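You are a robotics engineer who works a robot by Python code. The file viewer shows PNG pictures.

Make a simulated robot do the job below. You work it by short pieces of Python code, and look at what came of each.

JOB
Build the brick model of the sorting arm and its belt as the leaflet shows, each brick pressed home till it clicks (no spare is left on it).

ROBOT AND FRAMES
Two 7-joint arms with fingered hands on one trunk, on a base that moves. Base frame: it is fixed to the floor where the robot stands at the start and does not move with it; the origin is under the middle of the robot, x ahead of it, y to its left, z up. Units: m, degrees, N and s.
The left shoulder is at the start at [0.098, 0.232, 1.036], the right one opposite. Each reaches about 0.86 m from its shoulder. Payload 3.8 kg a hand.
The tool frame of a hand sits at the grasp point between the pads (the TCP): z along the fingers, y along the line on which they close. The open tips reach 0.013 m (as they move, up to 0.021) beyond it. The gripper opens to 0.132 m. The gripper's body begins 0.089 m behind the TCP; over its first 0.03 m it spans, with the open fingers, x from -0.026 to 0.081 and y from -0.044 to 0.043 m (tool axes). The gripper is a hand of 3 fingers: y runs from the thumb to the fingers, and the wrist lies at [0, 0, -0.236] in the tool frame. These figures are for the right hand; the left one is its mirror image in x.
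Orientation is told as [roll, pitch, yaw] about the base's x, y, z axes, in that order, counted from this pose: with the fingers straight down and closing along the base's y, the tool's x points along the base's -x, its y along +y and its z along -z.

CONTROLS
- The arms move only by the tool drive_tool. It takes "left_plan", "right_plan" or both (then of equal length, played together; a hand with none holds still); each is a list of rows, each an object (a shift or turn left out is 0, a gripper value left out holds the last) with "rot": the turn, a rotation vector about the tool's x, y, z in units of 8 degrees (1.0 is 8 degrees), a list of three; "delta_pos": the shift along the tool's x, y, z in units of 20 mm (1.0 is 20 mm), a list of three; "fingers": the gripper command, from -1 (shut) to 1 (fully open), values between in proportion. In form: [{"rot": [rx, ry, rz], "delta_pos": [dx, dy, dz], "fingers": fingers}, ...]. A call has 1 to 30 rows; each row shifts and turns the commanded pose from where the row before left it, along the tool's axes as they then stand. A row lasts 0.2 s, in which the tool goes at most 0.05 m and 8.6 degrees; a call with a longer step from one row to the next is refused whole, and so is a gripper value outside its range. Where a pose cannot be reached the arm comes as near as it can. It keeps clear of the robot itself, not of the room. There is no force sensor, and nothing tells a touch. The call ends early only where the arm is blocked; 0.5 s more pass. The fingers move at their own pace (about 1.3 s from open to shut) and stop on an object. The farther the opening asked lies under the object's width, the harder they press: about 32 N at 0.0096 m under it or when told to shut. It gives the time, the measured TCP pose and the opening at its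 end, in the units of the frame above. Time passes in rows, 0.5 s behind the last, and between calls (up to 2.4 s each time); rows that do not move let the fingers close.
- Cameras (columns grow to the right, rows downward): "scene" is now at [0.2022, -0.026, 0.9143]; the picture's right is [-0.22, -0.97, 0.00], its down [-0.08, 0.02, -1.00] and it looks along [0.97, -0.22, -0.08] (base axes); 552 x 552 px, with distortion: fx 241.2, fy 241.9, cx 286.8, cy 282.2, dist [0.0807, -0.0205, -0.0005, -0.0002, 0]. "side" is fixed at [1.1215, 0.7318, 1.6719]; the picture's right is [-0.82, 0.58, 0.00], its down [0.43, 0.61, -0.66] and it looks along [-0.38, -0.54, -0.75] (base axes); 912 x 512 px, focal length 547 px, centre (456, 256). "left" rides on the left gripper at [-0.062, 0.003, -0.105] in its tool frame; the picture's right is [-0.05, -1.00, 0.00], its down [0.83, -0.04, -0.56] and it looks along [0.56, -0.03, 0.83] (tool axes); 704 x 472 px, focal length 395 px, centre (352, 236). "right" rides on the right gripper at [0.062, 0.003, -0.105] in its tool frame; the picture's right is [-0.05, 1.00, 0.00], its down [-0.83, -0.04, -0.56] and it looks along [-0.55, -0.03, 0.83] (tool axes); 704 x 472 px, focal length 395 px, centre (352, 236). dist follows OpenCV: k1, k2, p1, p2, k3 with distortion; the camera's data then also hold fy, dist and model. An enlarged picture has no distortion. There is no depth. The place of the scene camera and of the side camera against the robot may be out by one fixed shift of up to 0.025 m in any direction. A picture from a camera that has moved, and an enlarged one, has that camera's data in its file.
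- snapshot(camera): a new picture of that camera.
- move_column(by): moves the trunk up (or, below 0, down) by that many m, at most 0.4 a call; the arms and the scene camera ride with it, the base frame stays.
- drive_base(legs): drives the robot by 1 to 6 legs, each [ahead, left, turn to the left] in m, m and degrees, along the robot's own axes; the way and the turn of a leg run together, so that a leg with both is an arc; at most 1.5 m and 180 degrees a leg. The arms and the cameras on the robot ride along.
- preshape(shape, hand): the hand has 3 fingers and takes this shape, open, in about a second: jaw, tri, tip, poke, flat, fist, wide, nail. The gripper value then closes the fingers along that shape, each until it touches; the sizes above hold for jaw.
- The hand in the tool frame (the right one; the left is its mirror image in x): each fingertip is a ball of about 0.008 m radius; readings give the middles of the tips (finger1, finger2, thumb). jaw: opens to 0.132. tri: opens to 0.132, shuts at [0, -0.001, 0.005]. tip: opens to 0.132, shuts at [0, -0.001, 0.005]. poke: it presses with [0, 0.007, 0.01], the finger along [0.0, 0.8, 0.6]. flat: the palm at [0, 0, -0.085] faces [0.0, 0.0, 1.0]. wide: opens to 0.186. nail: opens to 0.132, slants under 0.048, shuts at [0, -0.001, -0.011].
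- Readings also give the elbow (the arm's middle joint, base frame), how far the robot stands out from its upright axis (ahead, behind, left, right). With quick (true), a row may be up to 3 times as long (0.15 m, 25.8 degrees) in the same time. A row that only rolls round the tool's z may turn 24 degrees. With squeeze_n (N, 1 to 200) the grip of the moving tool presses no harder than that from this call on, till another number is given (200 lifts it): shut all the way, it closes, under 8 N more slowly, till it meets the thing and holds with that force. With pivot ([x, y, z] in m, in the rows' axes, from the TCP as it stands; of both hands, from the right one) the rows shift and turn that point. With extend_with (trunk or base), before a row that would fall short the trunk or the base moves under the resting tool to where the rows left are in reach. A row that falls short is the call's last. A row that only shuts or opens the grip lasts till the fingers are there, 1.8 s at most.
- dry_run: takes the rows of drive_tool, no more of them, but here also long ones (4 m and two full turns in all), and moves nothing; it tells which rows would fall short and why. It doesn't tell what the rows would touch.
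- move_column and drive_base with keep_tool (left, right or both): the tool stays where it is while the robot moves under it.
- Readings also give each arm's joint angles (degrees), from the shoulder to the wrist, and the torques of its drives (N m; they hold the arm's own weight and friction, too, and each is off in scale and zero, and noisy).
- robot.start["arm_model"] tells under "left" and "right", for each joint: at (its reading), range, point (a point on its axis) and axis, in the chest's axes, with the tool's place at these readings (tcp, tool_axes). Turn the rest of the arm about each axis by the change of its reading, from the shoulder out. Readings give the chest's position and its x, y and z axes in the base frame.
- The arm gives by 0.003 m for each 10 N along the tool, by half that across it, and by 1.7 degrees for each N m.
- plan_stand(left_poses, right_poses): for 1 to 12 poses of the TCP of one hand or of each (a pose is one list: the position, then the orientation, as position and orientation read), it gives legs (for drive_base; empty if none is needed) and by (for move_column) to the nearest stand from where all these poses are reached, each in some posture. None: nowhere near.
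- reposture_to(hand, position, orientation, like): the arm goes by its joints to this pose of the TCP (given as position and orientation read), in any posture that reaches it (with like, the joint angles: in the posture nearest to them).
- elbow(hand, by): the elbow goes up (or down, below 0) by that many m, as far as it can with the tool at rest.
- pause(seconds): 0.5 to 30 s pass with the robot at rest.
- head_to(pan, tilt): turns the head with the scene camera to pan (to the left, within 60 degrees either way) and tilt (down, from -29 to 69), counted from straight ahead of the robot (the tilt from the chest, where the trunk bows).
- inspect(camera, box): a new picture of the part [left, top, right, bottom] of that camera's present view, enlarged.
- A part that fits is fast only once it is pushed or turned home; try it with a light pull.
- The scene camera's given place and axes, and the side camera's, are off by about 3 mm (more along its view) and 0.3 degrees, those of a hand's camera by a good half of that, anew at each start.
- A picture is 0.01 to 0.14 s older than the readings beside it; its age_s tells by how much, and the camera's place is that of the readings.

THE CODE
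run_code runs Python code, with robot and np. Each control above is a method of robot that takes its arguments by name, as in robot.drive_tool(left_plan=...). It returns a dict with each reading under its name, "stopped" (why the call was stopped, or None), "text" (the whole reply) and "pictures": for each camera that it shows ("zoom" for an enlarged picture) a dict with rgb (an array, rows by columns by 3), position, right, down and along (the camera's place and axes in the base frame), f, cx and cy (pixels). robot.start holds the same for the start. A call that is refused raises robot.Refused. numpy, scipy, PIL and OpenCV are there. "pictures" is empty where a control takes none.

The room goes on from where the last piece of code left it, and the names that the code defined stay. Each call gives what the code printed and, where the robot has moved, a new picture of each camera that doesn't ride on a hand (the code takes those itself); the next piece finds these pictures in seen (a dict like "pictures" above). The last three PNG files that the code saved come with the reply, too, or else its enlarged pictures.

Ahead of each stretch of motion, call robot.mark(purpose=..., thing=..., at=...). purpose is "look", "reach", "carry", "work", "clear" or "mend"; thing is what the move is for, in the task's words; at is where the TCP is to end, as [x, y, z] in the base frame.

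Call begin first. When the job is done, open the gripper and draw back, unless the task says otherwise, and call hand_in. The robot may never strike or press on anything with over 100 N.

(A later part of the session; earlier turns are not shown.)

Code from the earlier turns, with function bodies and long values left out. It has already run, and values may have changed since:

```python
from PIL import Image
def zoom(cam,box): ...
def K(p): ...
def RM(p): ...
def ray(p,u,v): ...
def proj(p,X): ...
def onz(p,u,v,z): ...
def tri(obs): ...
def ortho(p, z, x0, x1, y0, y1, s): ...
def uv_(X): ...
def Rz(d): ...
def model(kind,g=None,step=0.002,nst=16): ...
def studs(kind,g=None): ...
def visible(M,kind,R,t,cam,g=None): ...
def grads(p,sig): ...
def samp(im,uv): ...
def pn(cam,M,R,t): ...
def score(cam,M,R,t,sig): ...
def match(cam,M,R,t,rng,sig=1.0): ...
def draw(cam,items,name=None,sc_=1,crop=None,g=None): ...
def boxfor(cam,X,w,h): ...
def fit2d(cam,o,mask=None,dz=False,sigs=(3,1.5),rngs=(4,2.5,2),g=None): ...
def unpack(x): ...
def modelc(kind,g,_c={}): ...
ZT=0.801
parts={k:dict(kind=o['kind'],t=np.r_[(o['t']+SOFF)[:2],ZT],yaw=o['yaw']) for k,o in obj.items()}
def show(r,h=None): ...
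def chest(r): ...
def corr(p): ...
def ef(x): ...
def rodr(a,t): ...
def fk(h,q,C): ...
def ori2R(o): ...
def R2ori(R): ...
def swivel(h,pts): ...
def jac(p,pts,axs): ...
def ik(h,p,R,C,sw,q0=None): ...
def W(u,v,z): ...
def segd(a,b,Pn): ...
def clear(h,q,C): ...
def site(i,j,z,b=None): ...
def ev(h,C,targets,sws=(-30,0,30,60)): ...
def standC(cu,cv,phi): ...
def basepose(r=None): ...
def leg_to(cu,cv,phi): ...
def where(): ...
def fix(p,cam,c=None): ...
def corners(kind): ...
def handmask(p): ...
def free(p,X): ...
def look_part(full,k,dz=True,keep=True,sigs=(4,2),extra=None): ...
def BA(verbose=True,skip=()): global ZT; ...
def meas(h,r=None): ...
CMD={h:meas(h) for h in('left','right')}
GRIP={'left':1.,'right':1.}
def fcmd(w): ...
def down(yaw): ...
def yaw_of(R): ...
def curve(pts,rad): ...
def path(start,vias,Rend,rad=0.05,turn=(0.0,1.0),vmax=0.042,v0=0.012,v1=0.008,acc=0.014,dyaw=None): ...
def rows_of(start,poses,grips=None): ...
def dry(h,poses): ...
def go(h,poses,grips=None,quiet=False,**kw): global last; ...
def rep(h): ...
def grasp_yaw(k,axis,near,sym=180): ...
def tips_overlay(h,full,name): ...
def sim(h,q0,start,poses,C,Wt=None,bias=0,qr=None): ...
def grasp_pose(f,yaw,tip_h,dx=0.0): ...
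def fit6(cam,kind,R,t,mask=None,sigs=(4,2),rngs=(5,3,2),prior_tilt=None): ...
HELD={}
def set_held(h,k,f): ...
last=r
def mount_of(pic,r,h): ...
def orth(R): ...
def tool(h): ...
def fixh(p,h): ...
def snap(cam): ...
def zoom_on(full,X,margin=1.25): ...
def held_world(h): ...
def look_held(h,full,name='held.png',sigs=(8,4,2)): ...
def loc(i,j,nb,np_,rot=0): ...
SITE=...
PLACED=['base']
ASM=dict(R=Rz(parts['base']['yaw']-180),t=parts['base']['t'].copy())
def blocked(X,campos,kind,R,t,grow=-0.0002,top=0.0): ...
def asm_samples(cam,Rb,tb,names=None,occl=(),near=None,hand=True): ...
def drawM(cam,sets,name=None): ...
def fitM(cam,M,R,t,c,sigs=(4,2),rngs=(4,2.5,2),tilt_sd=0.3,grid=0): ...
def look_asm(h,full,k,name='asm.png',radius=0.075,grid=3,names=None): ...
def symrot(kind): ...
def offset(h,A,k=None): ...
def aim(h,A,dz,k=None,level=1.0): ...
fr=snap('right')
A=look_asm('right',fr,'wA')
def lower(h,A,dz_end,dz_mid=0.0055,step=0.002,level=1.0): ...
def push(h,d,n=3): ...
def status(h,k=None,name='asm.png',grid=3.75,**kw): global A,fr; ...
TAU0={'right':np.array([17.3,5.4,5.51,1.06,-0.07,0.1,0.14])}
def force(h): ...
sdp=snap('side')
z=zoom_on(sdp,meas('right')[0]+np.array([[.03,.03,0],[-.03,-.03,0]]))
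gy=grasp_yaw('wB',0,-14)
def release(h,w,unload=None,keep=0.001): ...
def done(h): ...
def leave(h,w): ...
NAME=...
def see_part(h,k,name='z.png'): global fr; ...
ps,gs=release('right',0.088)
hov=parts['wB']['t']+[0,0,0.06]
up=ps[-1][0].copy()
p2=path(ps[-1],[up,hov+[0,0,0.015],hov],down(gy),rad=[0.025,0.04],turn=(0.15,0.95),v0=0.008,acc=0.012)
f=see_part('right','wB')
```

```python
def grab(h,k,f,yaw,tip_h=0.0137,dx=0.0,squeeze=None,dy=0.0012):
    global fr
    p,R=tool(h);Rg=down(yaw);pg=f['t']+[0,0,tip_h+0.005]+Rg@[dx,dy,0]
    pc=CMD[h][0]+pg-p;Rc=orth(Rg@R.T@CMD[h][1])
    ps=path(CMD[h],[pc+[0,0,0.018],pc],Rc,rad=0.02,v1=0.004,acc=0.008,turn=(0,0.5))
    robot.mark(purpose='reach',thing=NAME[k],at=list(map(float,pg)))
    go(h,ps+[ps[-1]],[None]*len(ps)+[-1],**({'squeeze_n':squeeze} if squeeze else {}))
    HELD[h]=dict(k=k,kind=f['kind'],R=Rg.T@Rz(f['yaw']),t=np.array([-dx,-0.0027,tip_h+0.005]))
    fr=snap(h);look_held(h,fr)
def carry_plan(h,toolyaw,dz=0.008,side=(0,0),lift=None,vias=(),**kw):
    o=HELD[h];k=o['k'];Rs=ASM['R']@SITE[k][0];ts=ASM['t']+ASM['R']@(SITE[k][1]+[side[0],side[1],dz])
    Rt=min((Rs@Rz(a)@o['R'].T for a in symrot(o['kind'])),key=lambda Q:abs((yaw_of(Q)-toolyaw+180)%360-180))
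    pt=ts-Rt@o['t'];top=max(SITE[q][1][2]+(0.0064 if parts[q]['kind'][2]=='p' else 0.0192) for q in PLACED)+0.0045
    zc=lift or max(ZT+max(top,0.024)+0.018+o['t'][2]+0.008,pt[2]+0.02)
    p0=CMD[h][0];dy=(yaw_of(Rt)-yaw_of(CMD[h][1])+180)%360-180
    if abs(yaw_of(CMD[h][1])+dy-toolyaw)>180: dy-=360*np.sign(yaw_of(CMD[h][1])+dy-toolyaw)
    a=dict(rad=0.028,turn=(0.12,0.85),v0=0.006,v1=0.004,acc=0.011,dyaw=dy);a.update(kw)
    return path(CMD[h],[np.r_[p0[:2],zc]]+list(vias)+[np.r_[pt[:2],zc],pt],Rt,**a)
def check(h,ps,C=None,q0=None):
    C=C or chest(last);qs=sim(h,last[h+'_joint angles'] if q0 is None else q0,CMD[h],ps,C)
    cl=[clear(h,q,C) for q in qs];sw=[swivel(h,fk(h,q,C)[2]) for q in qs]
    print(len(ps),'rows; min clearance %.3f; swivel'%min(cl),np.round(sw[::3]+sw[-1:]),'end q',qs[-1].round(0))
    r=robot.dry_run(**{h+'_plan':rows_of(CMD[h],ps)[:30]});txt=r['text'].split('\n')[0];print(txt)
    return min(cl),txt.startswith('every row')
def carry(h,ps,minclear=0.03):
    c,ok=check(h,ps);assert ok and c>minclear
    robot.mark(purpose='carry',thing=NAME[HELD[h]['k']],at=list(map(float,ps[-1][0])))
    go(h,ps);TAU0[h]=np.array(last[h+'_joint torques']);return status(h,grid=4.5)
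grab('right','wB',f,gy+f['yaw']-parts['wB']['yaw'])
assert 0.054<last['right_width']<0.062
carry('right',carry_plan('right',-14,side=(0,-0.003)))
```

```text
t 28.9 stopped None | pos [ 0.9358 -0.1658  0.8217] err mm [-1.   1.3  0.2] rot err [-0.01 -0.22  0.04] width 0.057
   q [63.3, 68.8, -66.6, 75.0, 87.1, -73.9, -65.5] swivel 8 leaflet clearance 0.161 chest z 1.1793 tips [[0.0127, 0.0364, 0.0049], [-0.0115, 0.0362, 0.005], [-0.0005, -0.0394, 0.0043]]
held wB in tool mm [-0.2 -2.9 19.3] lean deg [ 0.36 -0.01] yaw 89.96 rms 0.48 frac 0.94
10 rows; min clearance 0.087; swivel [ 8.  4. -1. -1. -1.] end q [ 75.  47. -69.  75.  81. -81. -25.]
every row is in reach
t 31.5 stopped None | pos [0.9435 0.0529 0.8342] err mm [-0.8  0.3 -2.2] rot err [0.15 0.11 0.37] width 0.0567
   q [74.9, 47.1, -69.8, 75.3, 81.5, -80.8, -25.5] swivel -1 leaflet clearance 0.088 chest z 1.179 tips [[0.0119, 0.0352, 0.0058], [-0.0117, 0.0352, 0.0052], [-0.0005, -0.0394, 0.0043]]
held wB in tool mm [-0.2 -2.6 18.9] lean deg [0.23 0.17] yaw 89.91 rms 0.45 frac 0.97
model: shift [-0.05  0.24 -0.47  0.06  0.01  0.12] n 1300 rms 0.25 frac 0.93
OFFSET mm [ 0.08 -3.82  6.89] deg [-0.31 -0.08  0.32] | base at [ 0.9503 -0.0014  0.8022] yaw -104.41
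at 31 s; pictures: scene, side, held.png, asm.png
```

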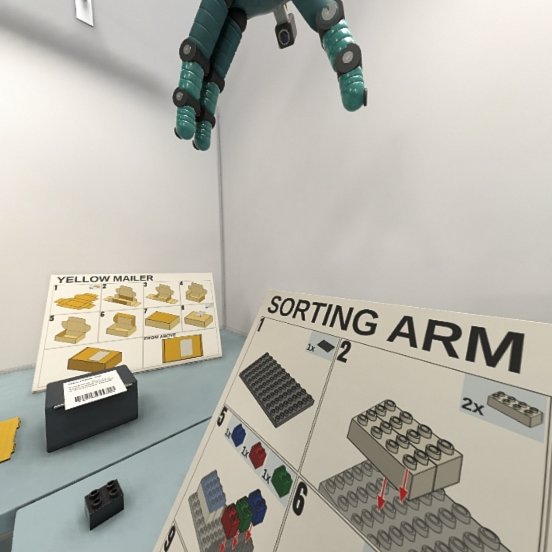

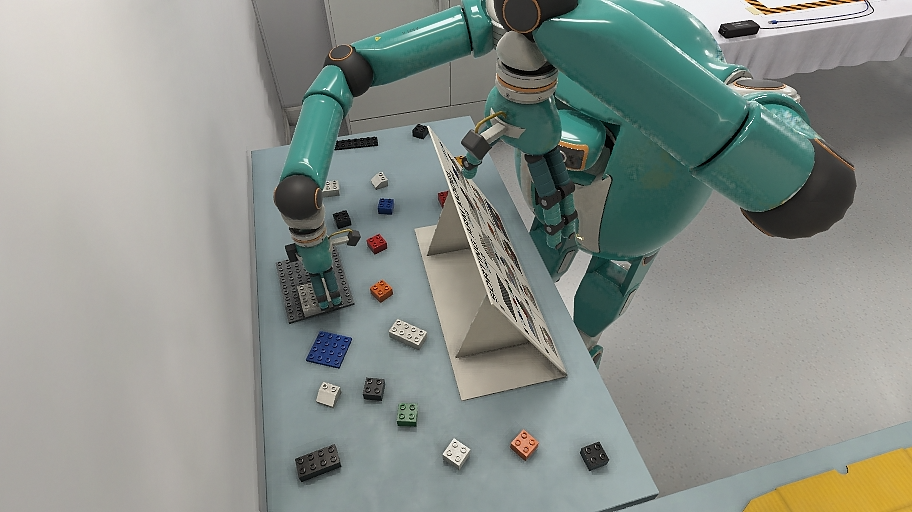

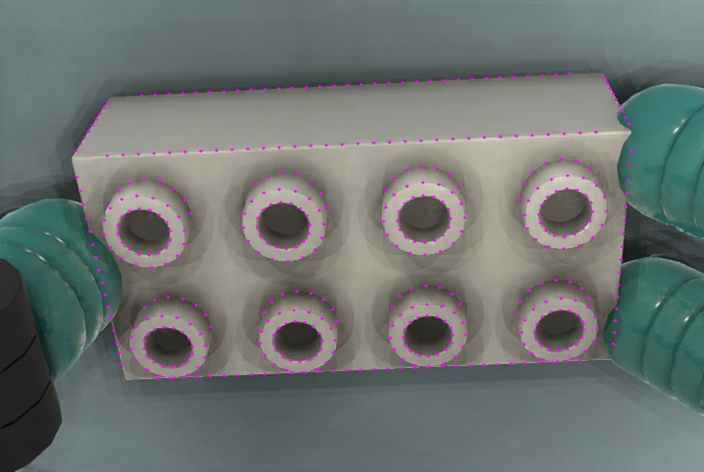

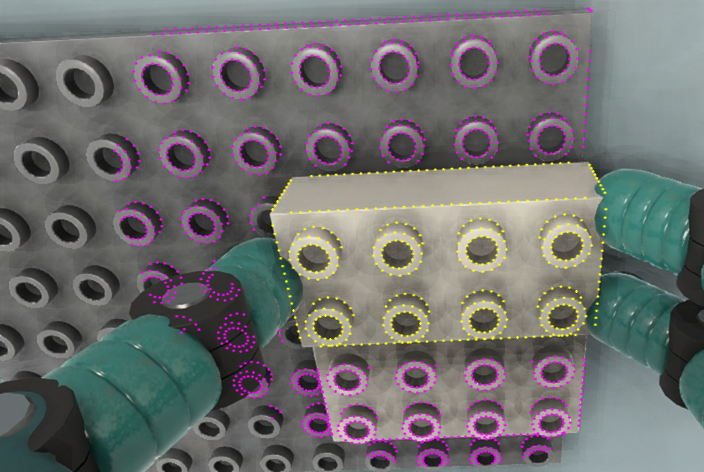

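```python
def press(h,depth=0.011,level=1.0,**kw):
    d=offset(h,A)[0];z0=min(max(d[2]*1e-3-0.001,0.0055),0.007)
    p1,R1_=aim(h,A,z0,level=level);n=int(np.ceil((z0-0.004+depth)/0.003));Zv=A['R'][:,2]
    ps=[(p1,R1_),(p1-Zv*(z0-0.004),R1_)]+[(p1-Zv*((z0-0.004)+(0.004+depth)*s),R1_) for s in np.linspace(0,1,n+1)[1:]]
    ASM.update(R=Rz(np.degrees(np.arctan2(A['R'][1,0],A['R'][0,0]))),t=A['t'].copy())
    robot.mark(purpose='work',thing=NAME[HELD[h]['k']],at=list(map(float,tool(h)[0]-A['R']@d*1e-3)))
    go(h,ps);o=status(h,**kw);force(h);return o
press('right')
```

```text
t 33.4 stopped None | pos [0.9487 0.052  0.8276] err mm [0.8 0.3 9.1] rot err [ 0.3  -0.13  0.18] width 0.0567
   q [74.3, 46.1, -69.7, 73.3, 80.7, -79.8, -26.1] swivel -1 leaflet clearance 0.084 chest z 1.1809 tips [[0.0119, 0.0352, 0.0058], [-0.0117, 0.0352, 0.0052], [-0.0005, -0.0394, 0.0043]]
held wB in tool mm [ 0.  -3.1 18. ] lean deg [-0.41  0.41] yaw 89.98 rms 0.49 frac 0.98
model: shift [-0.48  0.6   0.63  0.09  0.   -0.25] n 1347 rms 0.26 frac 0.92
OFFSET mm [ 0.03  0.26 -0.01] deg [-0.5  -0.05 -0.03] | base at [ 0.9508 -0.0011  0.8029] yaw -104.65
force on the world N [  5.3   4.1 -20.3]
at 33 s; pictures: scene, side, asm.png
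```

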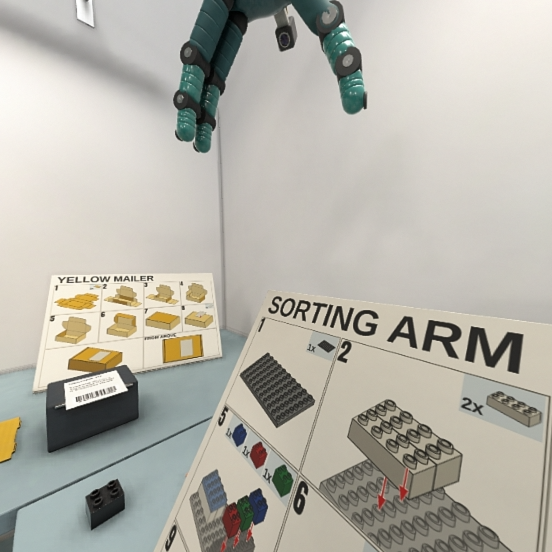

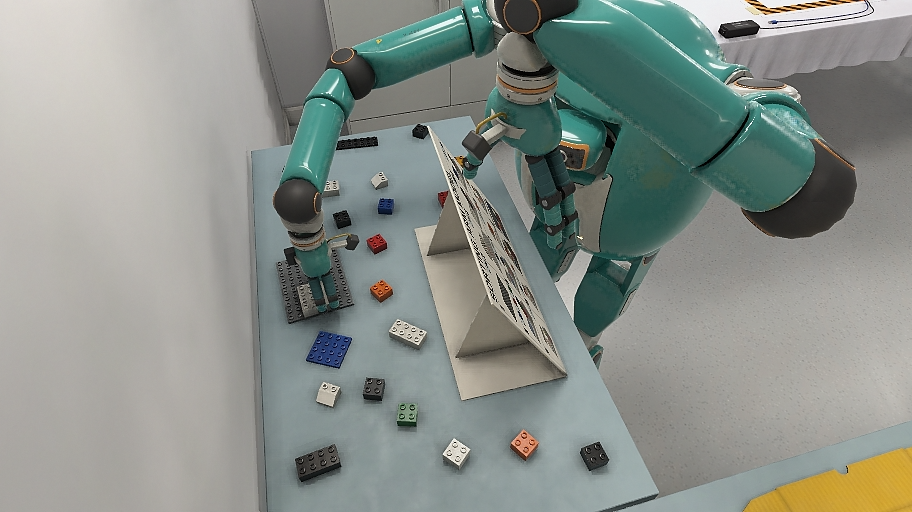

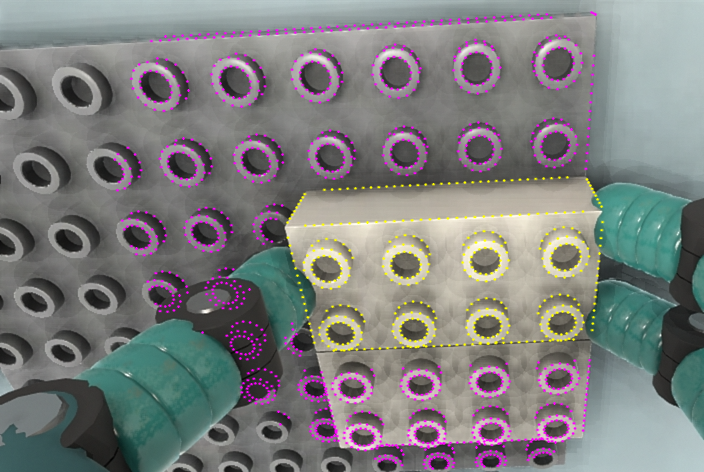

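```python
def topz(): return max(SITE[q][1][2]+(0.0064 if parts[q]['kind'][2]=='p' else 0.0192) for q in PLACED)+0.0045
def reach_plan(h,k,yaw,hover=0.06,vias=(),zc=None,**kw):
    hov=parts[k]['t']+[0,0,hover];p0=CMD[h][0];zc=zc or max(ZT+topz()+0.013+0.022,hov[2]+0.012)
    a=dict(rad=0.03,turn=(0.12,0.92),v0=0.008,v1=0.006,acc=0.012,dyaw=yaw-yaw_of(CMD[h][1]));a.update(kw)
    return path(CMD[h],[np.r_[p0[:2],zc]]+list(vias)+[np.r_[hov[:2],zc],hov],down(yaw),**a)
def reach(h,k,ps,w,minclear=0.03,when=2):
    c,ok=check(h,ps);assert ok and c>minclear
    robot.mark(purpose='reach',thing=NAME[k],at=list(map(float,ps[-1][0])))
    gs=[None]*len(ps)
    if abs(fcmd(w)-GRIP[h])>1e-3: gs[min(when,len(ps)-1)]=fcmd(w)
    go(h,ps,gs);return see_part(h,k)
leave('right',0.084)
gy=grasp_yaw('k3',0,-14,90);print(gy)
f=reach('right','k3',reach_plan('right','k3',gy),0.056,when=3)
```

```text
-11.134605050859307
9 rows; min clearance 0.088; swivel [ 0.  3. 10. 13.] end q [ 62.  84. -68. 110.  86. -72. -30.]
every row is in reach
t 37.2 stopped None | pos [ 0.8244 -0.1235  0.8609] err mm [ 1.5 -1.8  0.1] rot err [ 0.02 -0.41 -0.17] width 0.0556
   q [62.0, 84.9, -68.0, 111.0, 85.8, -71.7, -29.9] swivel 14 leaflet clearance 0.150 chest z 1.1793 tips [[0.0116, 0.0364, 0.0051], [-0.0114, 0.0361, 0.0052], [0.0001, -0.0375, 0.0049]]
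seen k3 [-0.  -2.8  1.2] yaw 0.05 rms 0.51 frac 1.00
at 37 s; pictures: scene, side, z.png
```

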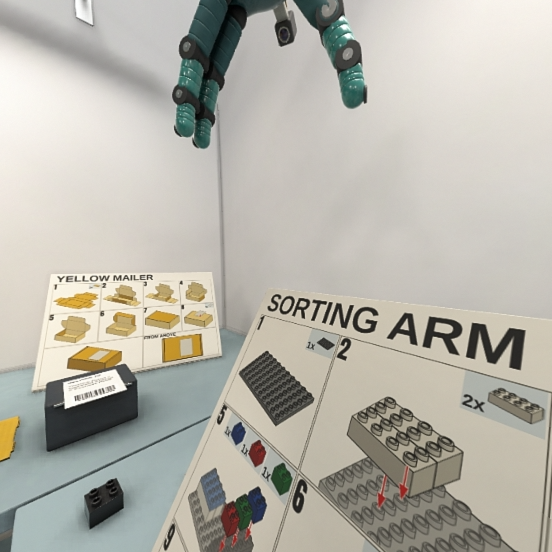

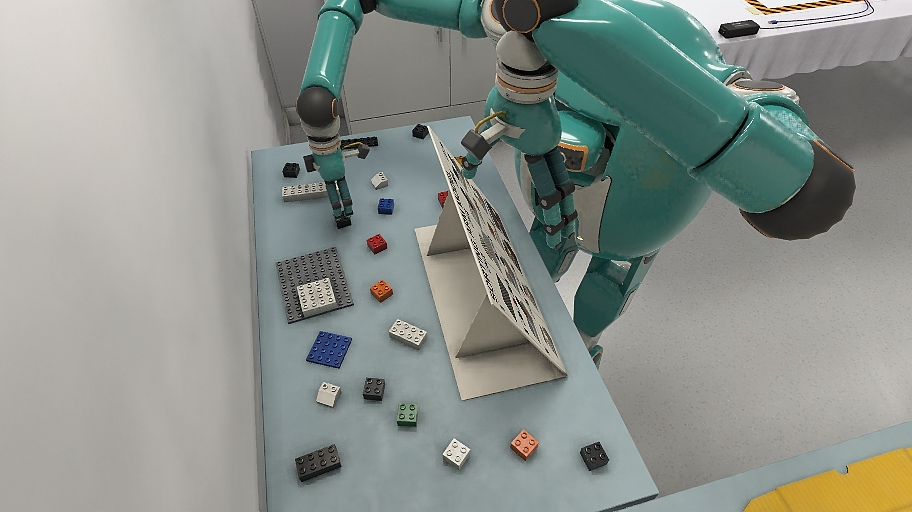

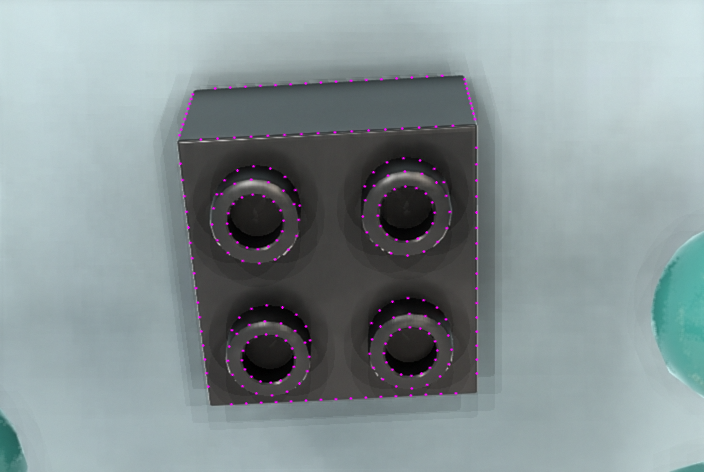

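```python
def fyaw(k,f,gy): return gy+f['yaw']-parts[k]['yaw']
grab('right','k3',f,fyaw('k3',f,gy))
assert 0.022<last['right_width']<0.031
carry('right',carry_plan('right',-14))
```

```text
t 40.1 stopped None | pos [ 0.8226 -0.1228  0.8185] err mm [ 1.2 -1.5 -2.2] rot err [ 0.25 -0.18  0.15] width 0.0288
   q [58.6, 81.1, -69.6, 107.7, 82.4, -68.5, -30.4] swivel 14 leaflet clearance 0.150 chest z 1.1793 tips [[0.0119, 0.0211, 0.0051], [-0.0115, 0.0202, 0.0049], [0.0, -0.0215, 0.0038]]
held k3 in tool mm [ 0.2 -1.2 15.5] lean deg [0.73 2.14] yaw -0.11 rms 0.48 frac 0.96
9 rows; min clearance 0.112; swivel [14.  8.  2.  2.] end q [ 73.  54. -69.  63.  87. -77. -45.]
every row is in reach
t 42.5 stopped None | pos [ 0.9847 -0.061   0.8329] err mm [-0.9 -1.7  0.1] rot err [-0.19 -0.18  0.24] width 0.0287
   q [72.0, 53.7, -67.6, 62.9, 86.3, -77.9, -45.2] swivel 1 leaflet clearance 0.113 chest z 1.1808 tips [[0.0119, 0.0211, 0.0051], [-0.0115, 0.0202, 0.0049], [0.0, -0.0215, 0.0038]]
held k3 in tool mm [-0.1 -1.1 15.8] lean deg [0.72 2.01] yaw -0.11 rms 0.39 frac 0.97
model: shift [ 1.25  0.1  -0.66  0.17 -0.07 -0.05] n 752 rms 0.26 frac 0.94
OFFSET mm [0.6  0.68 7.91] deg [-0.02  0.05  0.27] | base at [ 0.9507 -0.0024  0.802 ] yaw -104.70
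at 42 s; pictures: scene, side, held.png, asm.png
```

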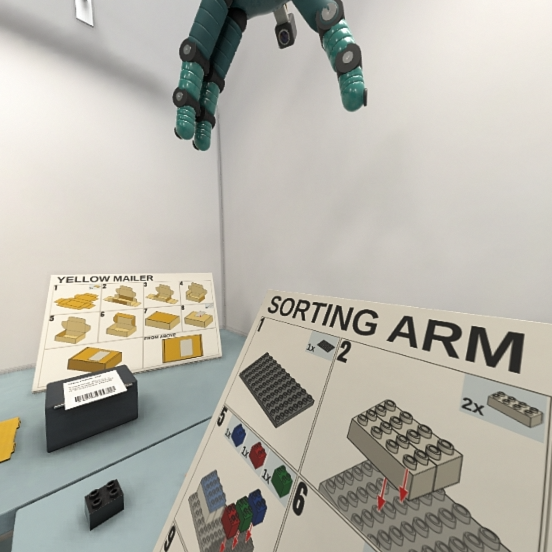

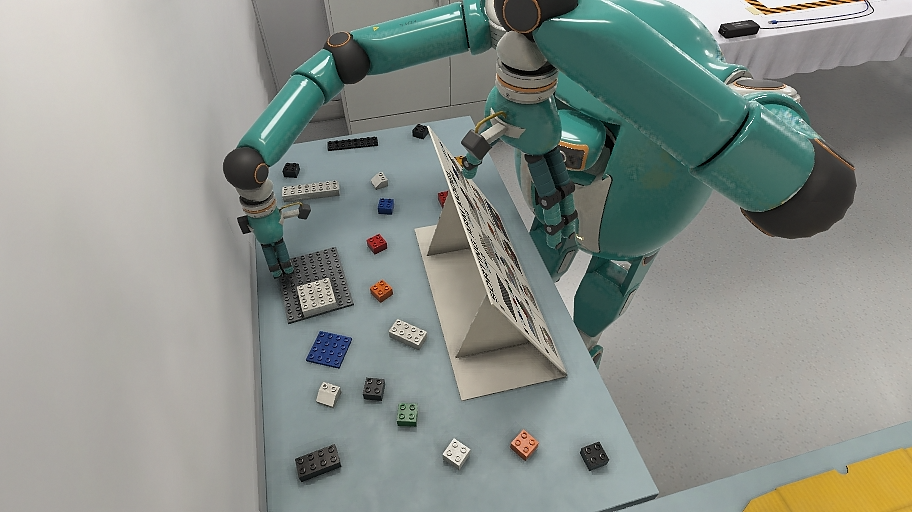

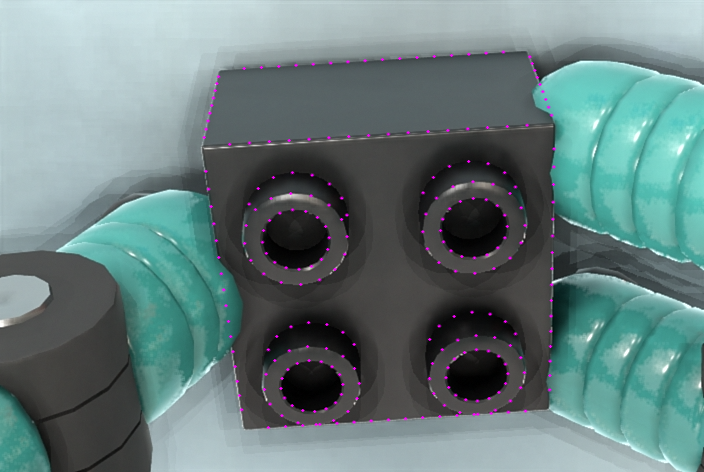

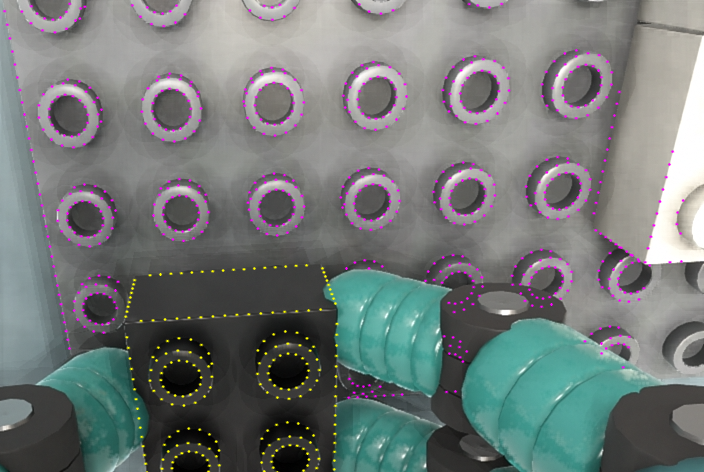

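```python
def tips_in_part(h):
    o=HELD[h];return np.array([o['R'].T@(np.array(t)-o['t'])*1000 for t in last[h+'_fingertips']]).round(1)
print(tips_in_part('right'))
press('right',0.009);print(tips_in_part('right'))
```

```text
[[ 11.8 -21.9  11.6]
 [-11.6 -20.9  11.5]
 [ -0.   20.8  11.2]]
t 43.8 stopped None | pos [ 0.9857 -0.0592  0.8265] err mm [ 0.5 -0.7 10.6] rot err [-0.13 -0.49 -0.19] width 0.0297
   q [71.4, 52.9, -67.4, 62.1, 85.8, -77.1, -44.7] swivel 1 leaflet clearance 0.110 chest z 1.1799 tips [[0.0118, 0.0207, 0.0041], [-0.0119, 0.0209, 0.0038], [0.0, -0.0215, 0.0038]]
held k3 in tool mm [ 0.2 -1.5 14.1] lean deg [0.81 1.88] yaw -0.1 rms 0.50 frac 0.96
model: shift [-0.54  0.55  0.3   0.1  -0.06 -0.04] n 754 rms 0.27 frac 0.93
OFFSET mm [-0.63 -0.6   3.73] deg [ 0.52  0.29 -0.37] | base at [ 0.9514 -0.002   0.8022] yaw -104.74
force on the world N [  4.6   4.6 -24.1]
[[ 11.4 -21.9  10.9]
 [-12.3 -22.   10.9]
 [ -0.3  20.3   9.7]]
at 44 s; pictures: scene, side, asm.png
```

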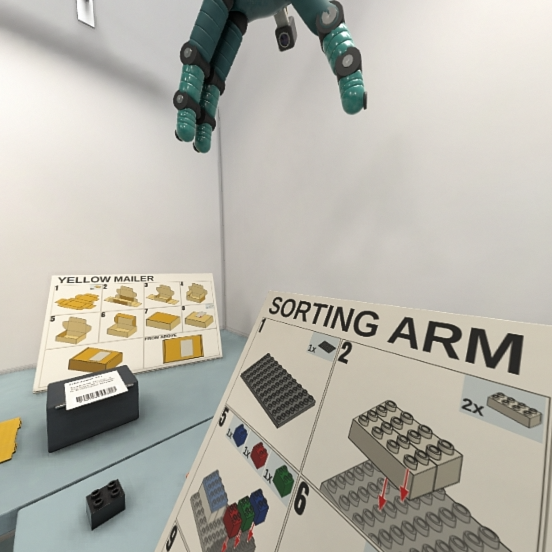

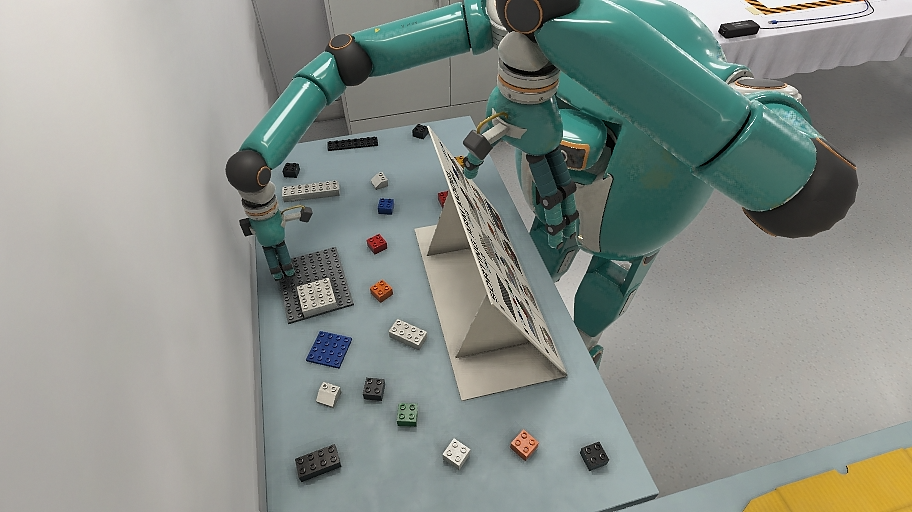

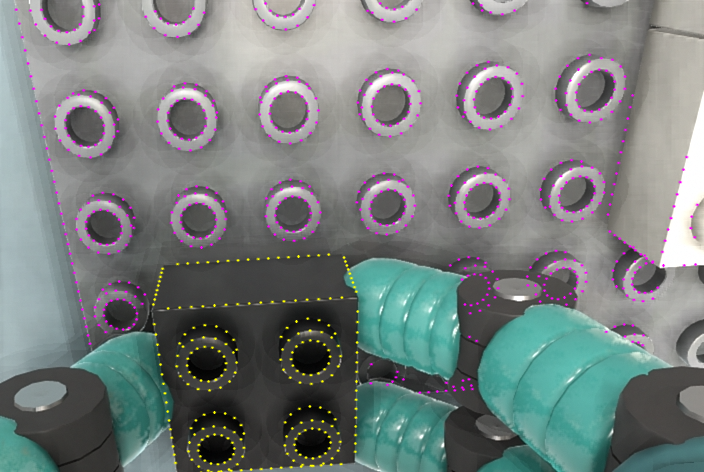

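```python
SEAT={'right':np.array([0.03,0.25,0.]),'left':np.zeros(3)}   # what the camera reads for a seated brick
d,e,_,_=offset('right',A)
p,R=CMD['right'];cor=-A['R']@np.r_[(d-SEAT['right'])[:2],0]*1e-3
ps=[(p+[0,0,0.006],R),(p+[0,0,0.012],R),(p+[0,0,0.013]+cor,Rz(-e[2]*0.5)@R)]
robot.mark(purpose='mend',thing=NAME['k3'],at=list(map(float,ps[-1][0])))
go('right',ps);status('right');force('right');print(tips_in_part('right'))
```

```text
t 44.9 stopped None | pos [ 0.987  -0.0588  0.828 ] err mm [ 1.2  0.6 -0.9] rot err [-0.05 -0.2  -0.27] width 0.0298
   q [71.7, 53.4, -67.2, 62.7, 85.8, -77.8, -44.6] swivel 1 leaflet clearance 0.110 chest z 1.1797 tips [[0.012, 0.0208, 0.0054], [-0.0119, 0.0209, 0.0038], [0.0, -0.0215, 0.0038]]
held k3 in tool mm [ 0.3 -1.5 14.9] lean deg [0.59 1.71] yaw -0.06 rms 0.49 frac 0.99
model: shift [-1.65  0.99 -0.68  0.09 -0.03  0.05] n 756 rms 0.26 frac 0.94
OFFSET mm [ 0.26 -0.21  5.57] deg [-0.02  0.39 -0.38] | base at [ 0.952  -0.0011  0.8012] yaw -104.65
force on the world N [ 1.5  0.7 -1.8]
[[ 11.5 -22.   10.3]
 [-12.4 -22.1  11.6]
 [ -0.4  20.3  10.5]]
at 45 s; pictures: scene, side, asm.png
```

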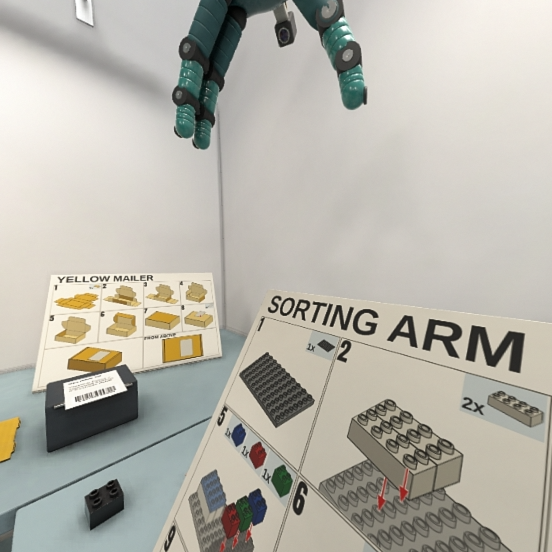

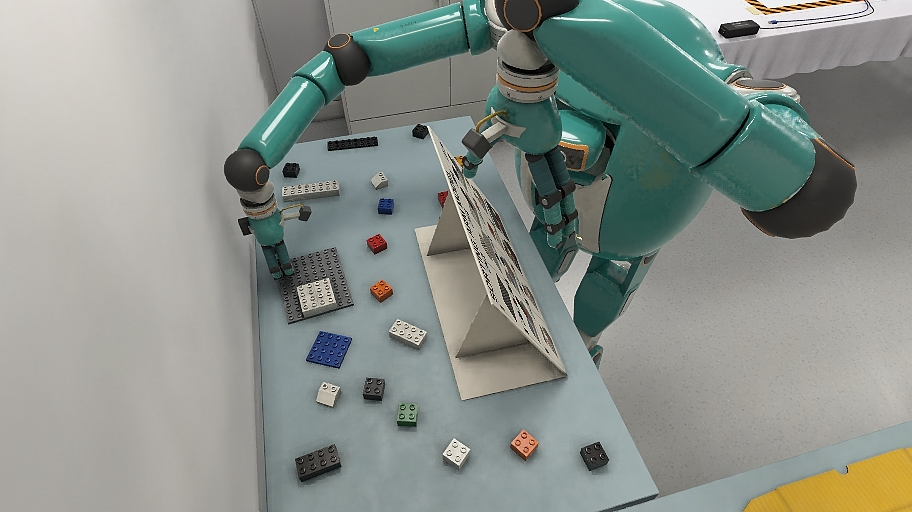

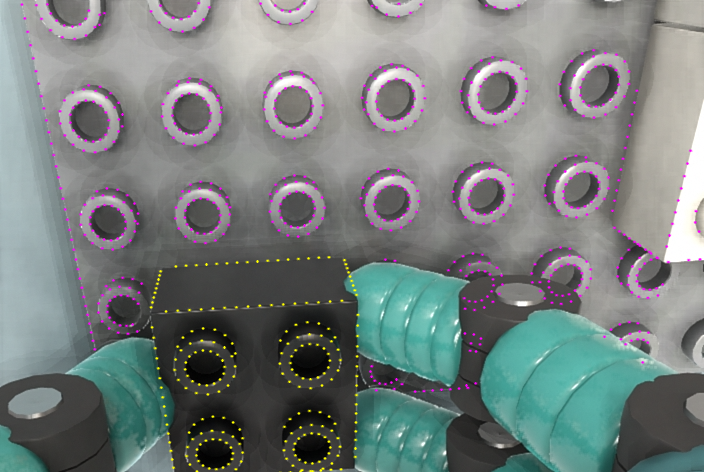

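```python
def touch(h,dz=0.001,gain=1.0,level=1.0,**kw):
    d,e,_,_=offset(h,A);z0=min(d[2]*1e-3,0.0055)
    p1,R1_=aim(h,A,z0,level=level);Zv=A['R'][:,2]
    p1=p1+A['R']@np.r_[SEAT[h][:2]+(1-gain)*(d-SEAT[h])[:2],0]*1e-3
    n=int(np.ceil((z0-dz)/0.0023))
    ps=[(p1,R1_)]+[(p1-Zv*(z0-dz)*s,R1_) for s in np.linspace(0,1,n+1)[1:]]
    ASM.update(R=Rz(np.degrees(np.arctan2(A['R'][1,0],A['R'][0,0]))),t=A['t'].copy())
    robot.mark(purpose='work',thing=NAME[HELD[h]['k']],at=list(map(float,tool(h)[0]-A['R']@d*1e-3)))
    go(h,ps);o=status(h,**kw);force(h);return o
TAU0['right']=np.array(last['right_joint torques'])
touch('right',level=0.5)
```

```text
t 45.7 stopped None | pos [ 0.9861 -0.0597  0.8257] err mm [-0.2 -0.5  1.4] rot err [ 0.05 -0.21 -0.15] width 0.0298
   q [71.4, 53.0, -67.2, 62.3, 85.6, -77.5, -45.2] swivel 1 leaflet clearance 0.110 chest z 1.1799 tips [[0.012, 0.0208, 0.0054], [-0.0119, 0.0209, 0.0038], [0.0, -0.0215, 0.0038]]
held k3 in tool mm [ 0.  -1.6 15. ] lean deg [0.73 1.85] yaw -0.09 rms 0.50 frac 0.99
model: shift [ 0.73 -0.69  0.22 -0.07 -0.04 -0.02] n 753 rms 0.27 frac 0.93
OFFSET mm [-0.14  0.3   2.86] deg [0.36 0.22 0.07] | base at [ 0.9512 -0.0016  0.8015] yaw -104.67
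force on the world N [-0.3  1.5 -2.7]
at 46 s; pictures: scene, side, asm.png
```

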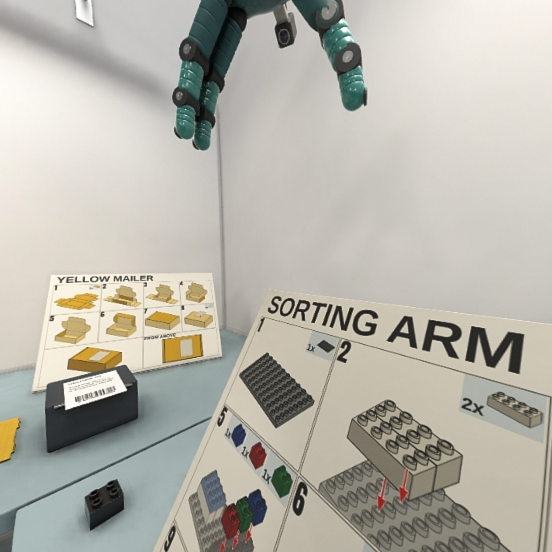

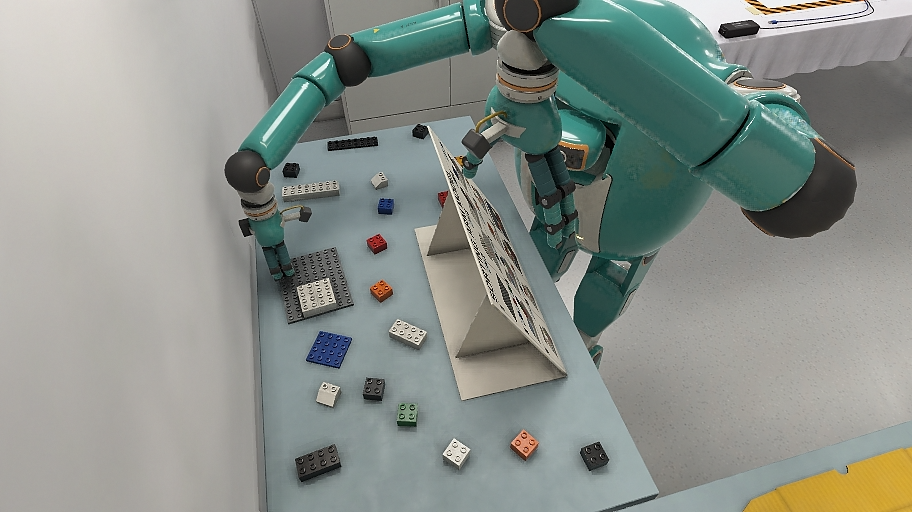

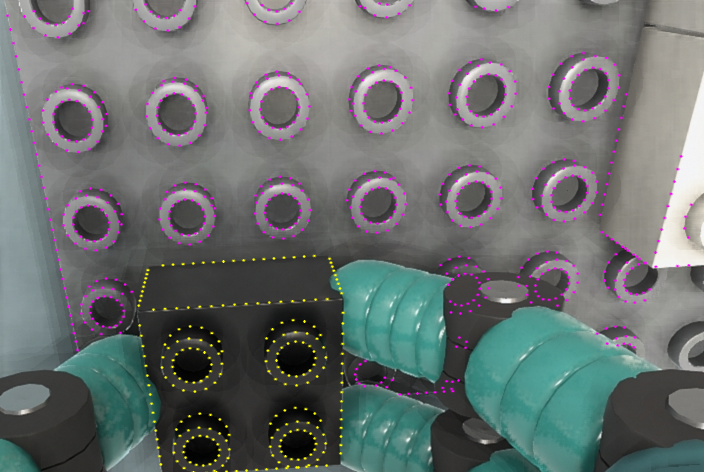

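```python
def home(h,d,n=None,**kw):
    go(h,push(h,d,n or int(np.ceil(d/0.003))));o=status(h,**kw);force(h);print(tips_in_part(h).tolist());return o
home('right',0.010)
```

```text
t 46.6 stopped None | pos [ 0.987  -0.0592  0.8232] err mm [0.7 0.  8.9] rot err [-0.12 -0.48 -0.35] width 0.0301
   q [72.0, 52.4, -69.3, 60.9, 86.8, -76.3, -45.8] swivel 3 leaflet clearance 0.108 chest z 1.1807 tips [[0.012, 0.0208, 0.0054], [-0.0119, 0.0209, 0.0038], [0.0, -0.0211, 0.0012]]
held k3 in tool mm [ 0.3 -1.4 14.7] lean deg [-0.04  1.9 ] yaw -0.06 rms 0.42 frac 0.99
model: shift [ 0.73 -0.42 -0.29  0.1  -0.02 -0.08] n 745 rms 0.26 frac 0.92
OFFSET mm [-0.13  0.42  0.83] deg [-0.34  0.04  0.04] | base at [ 0.9515 -0.0016  0.8008] yaw -104.73
force on the world N [  5.5   1.6 -19.2]
[[11.7, -21.9, 10.0], [-12.2, -22.0, 11.7], [-0.3, 20.1, 12.9]]
at 47 s; pictures: scene, side, asm.png
```

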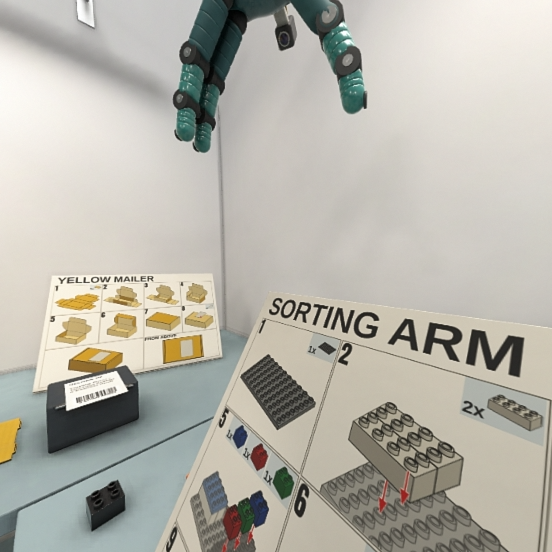

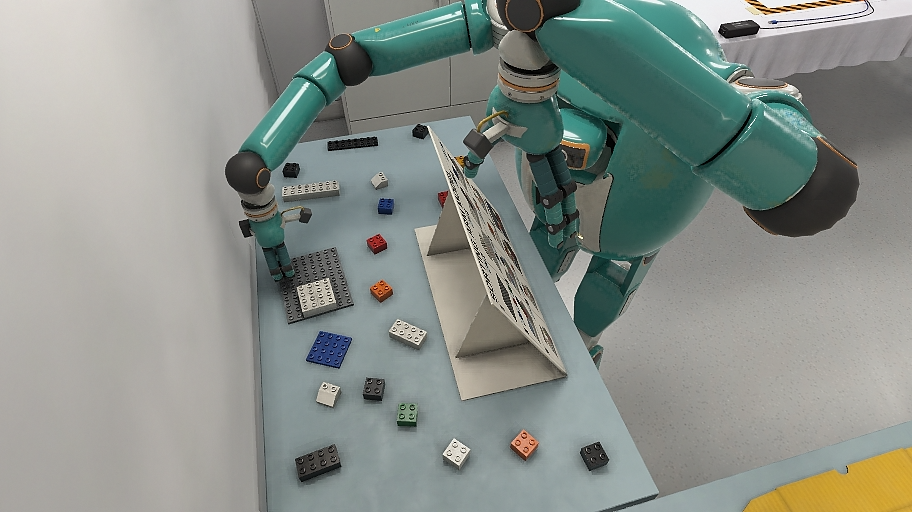

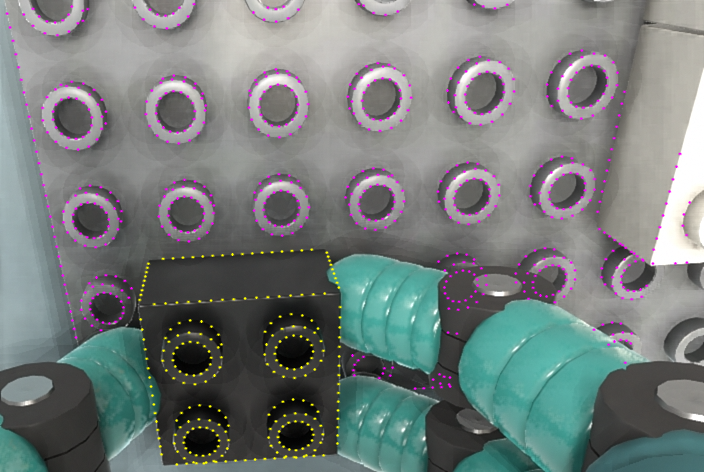

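```python
ps,gs=release('right',0.042);p,R=ps[-1];ps.append((p+[0,0,0.0045],R));gs.append(None)
robot.mark(purpose='mend',thing=NAME['k3'],at=list(map(float,ps[-1][0])))
go('right',ps,gs);HELD['right']['t']+=[0,0,0.0045];status('right');print(tips_in_part('right').tolist())
sdp=snap('side');z=zoom_on(sdp,meas('right')[0]+np.array([[.03,.03,0],[-.03,-.03,0]]))
Image.fromarray(z['rgb'][130:400,300:620]).resize((960,810),Image.LANCZOS).save('s.png')
```

```text
t 48.7 stopped None | pos [ 0.9869 -0.0593  0.8267] err mm [ 0.6 -0.1  0.3] rot err [ 0.22 -0.36 -0.05] width 0.0415
   q [72.1, 53.2, -68.9, 62.2, 86.9, -76.6, -45.3] swivel 2 leaflet clearance 0.111 chest z 1.1806 tips [[0.0123, 0.0289, 0.0058], [-0.0123, 0.0294, 0.0053], [-0.0005, -0.0296, 0.0043]]
held k3 in tool mm [-0.1 -1.5 17.5] lean deg [0.03 2.54] yaw 0.12 rms 0.47 frac 0.98
model: shift [ 0.41 -0.41  1.02  0.14  0.04  0.08] n 770 rms 0.28 frac 0.95
OFFSET mm [-0.02  0.48  0.61] deg [-0.49 -0.36 -0.06] | base at [ 0.9514 -0.0014  0.8022] yaw -104.56
[[12.5, -29.8, 13.0], [-12.1, -30.3, 13.6], [-0.4, 28.7, 12.0]]
at 49 s; pictures: scene, side, asm.png, s.png
```

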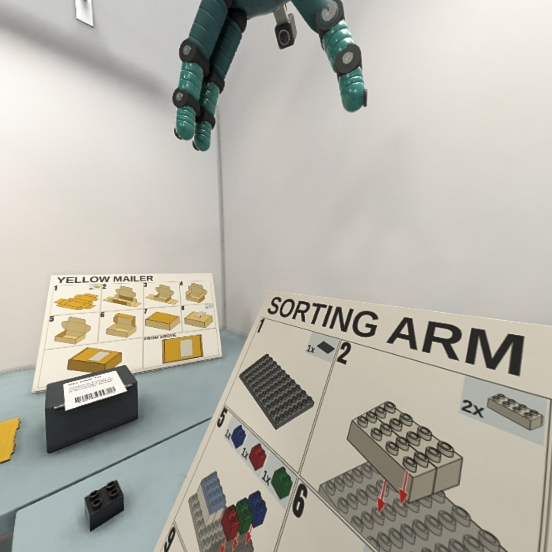

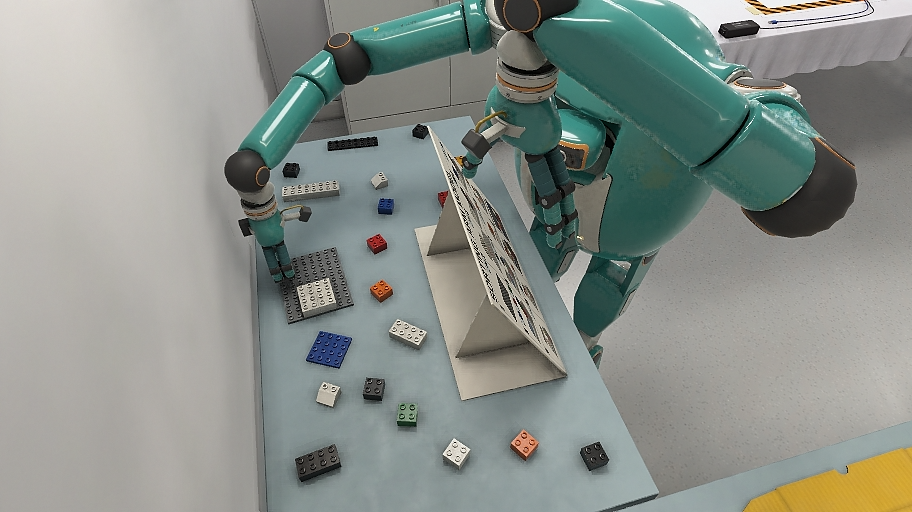

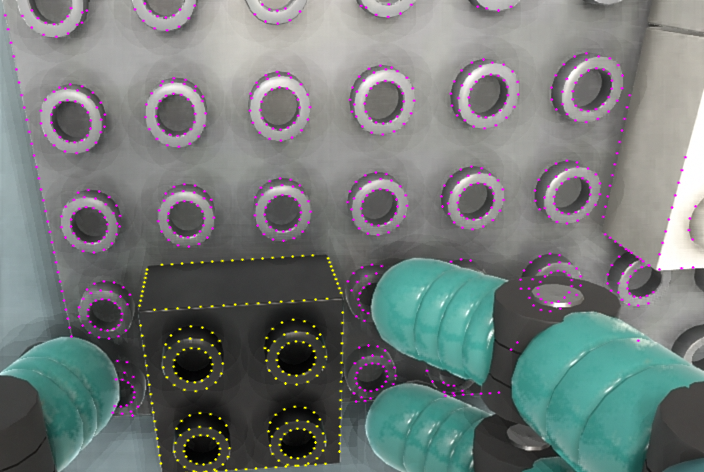

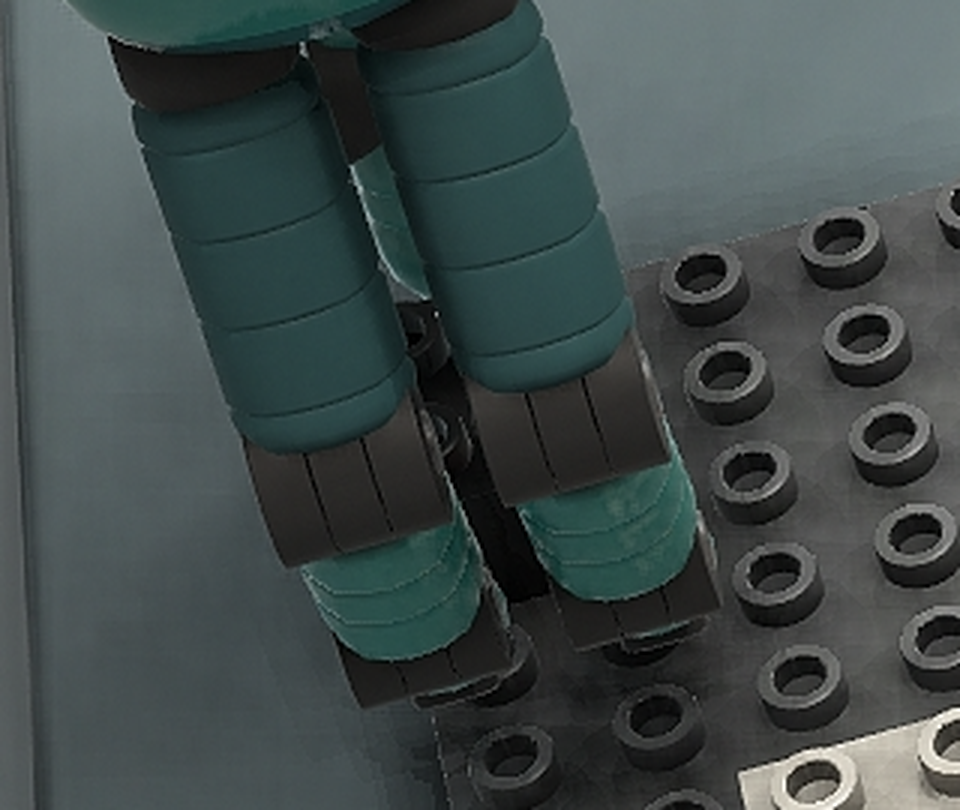

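```python
p,R=CMD['right'];p=p+[0,0,0.003]
ps=[(p,R),(p,R)]+[(p-[0,0,0.003*i],R) for i in(1,2,3)]
robot.mark(purpose='mend',thing=NAME['k3'],at=list(map(float,p)))
go('right',ps,[None,-1,None,None,None]);HELD['right']['t']+=[0,0,0.002];status('right');force('right');print(tips_in_part('right').tolist())
```

```text
t 50.7 stopped None | pos [ 0.9859 -0.0589  0.8281] err mm [-0.4  0.3  7.7] rot err [ 0.22 -0.36 -0.15] width 0.0268
   q [71.8, 52.8, -68.7, 61.4, 86.8, -76.6, -45.7] swivel 2 leaflet clearance 0.111 chest z 1.1814 tips [[0.0119, 0.0209, 0.0047], [-0.0119, 0.0213, 0.0047], [0.0002, -0.0211, 0.003]]
held k3 in tool mm [-0.2 -2.  18.2] lean deg [0.39 2.2 ] yaw -0.02 rms 0.45 frac 0.99
model: shift [ 0.71 -0.72  1.22 -0.04  0.02 -0.04] n 751 rms 0.26 frac 0.93
OFFSET mm [-0.1   0.48 -0.53] deg [ 0.08 -0.03  0.05] | base at [ 0.9512 -0.0015  0.8025] yaw -104.69
force on the world N [  4.2   1.1 -14.9]
[[12.0, -22.3, 14.4], [-11.8, -22.7, 14.3], [0.3, 19.7, 14.5]]
at 51 s; pictures: scene, side, asm.png
```

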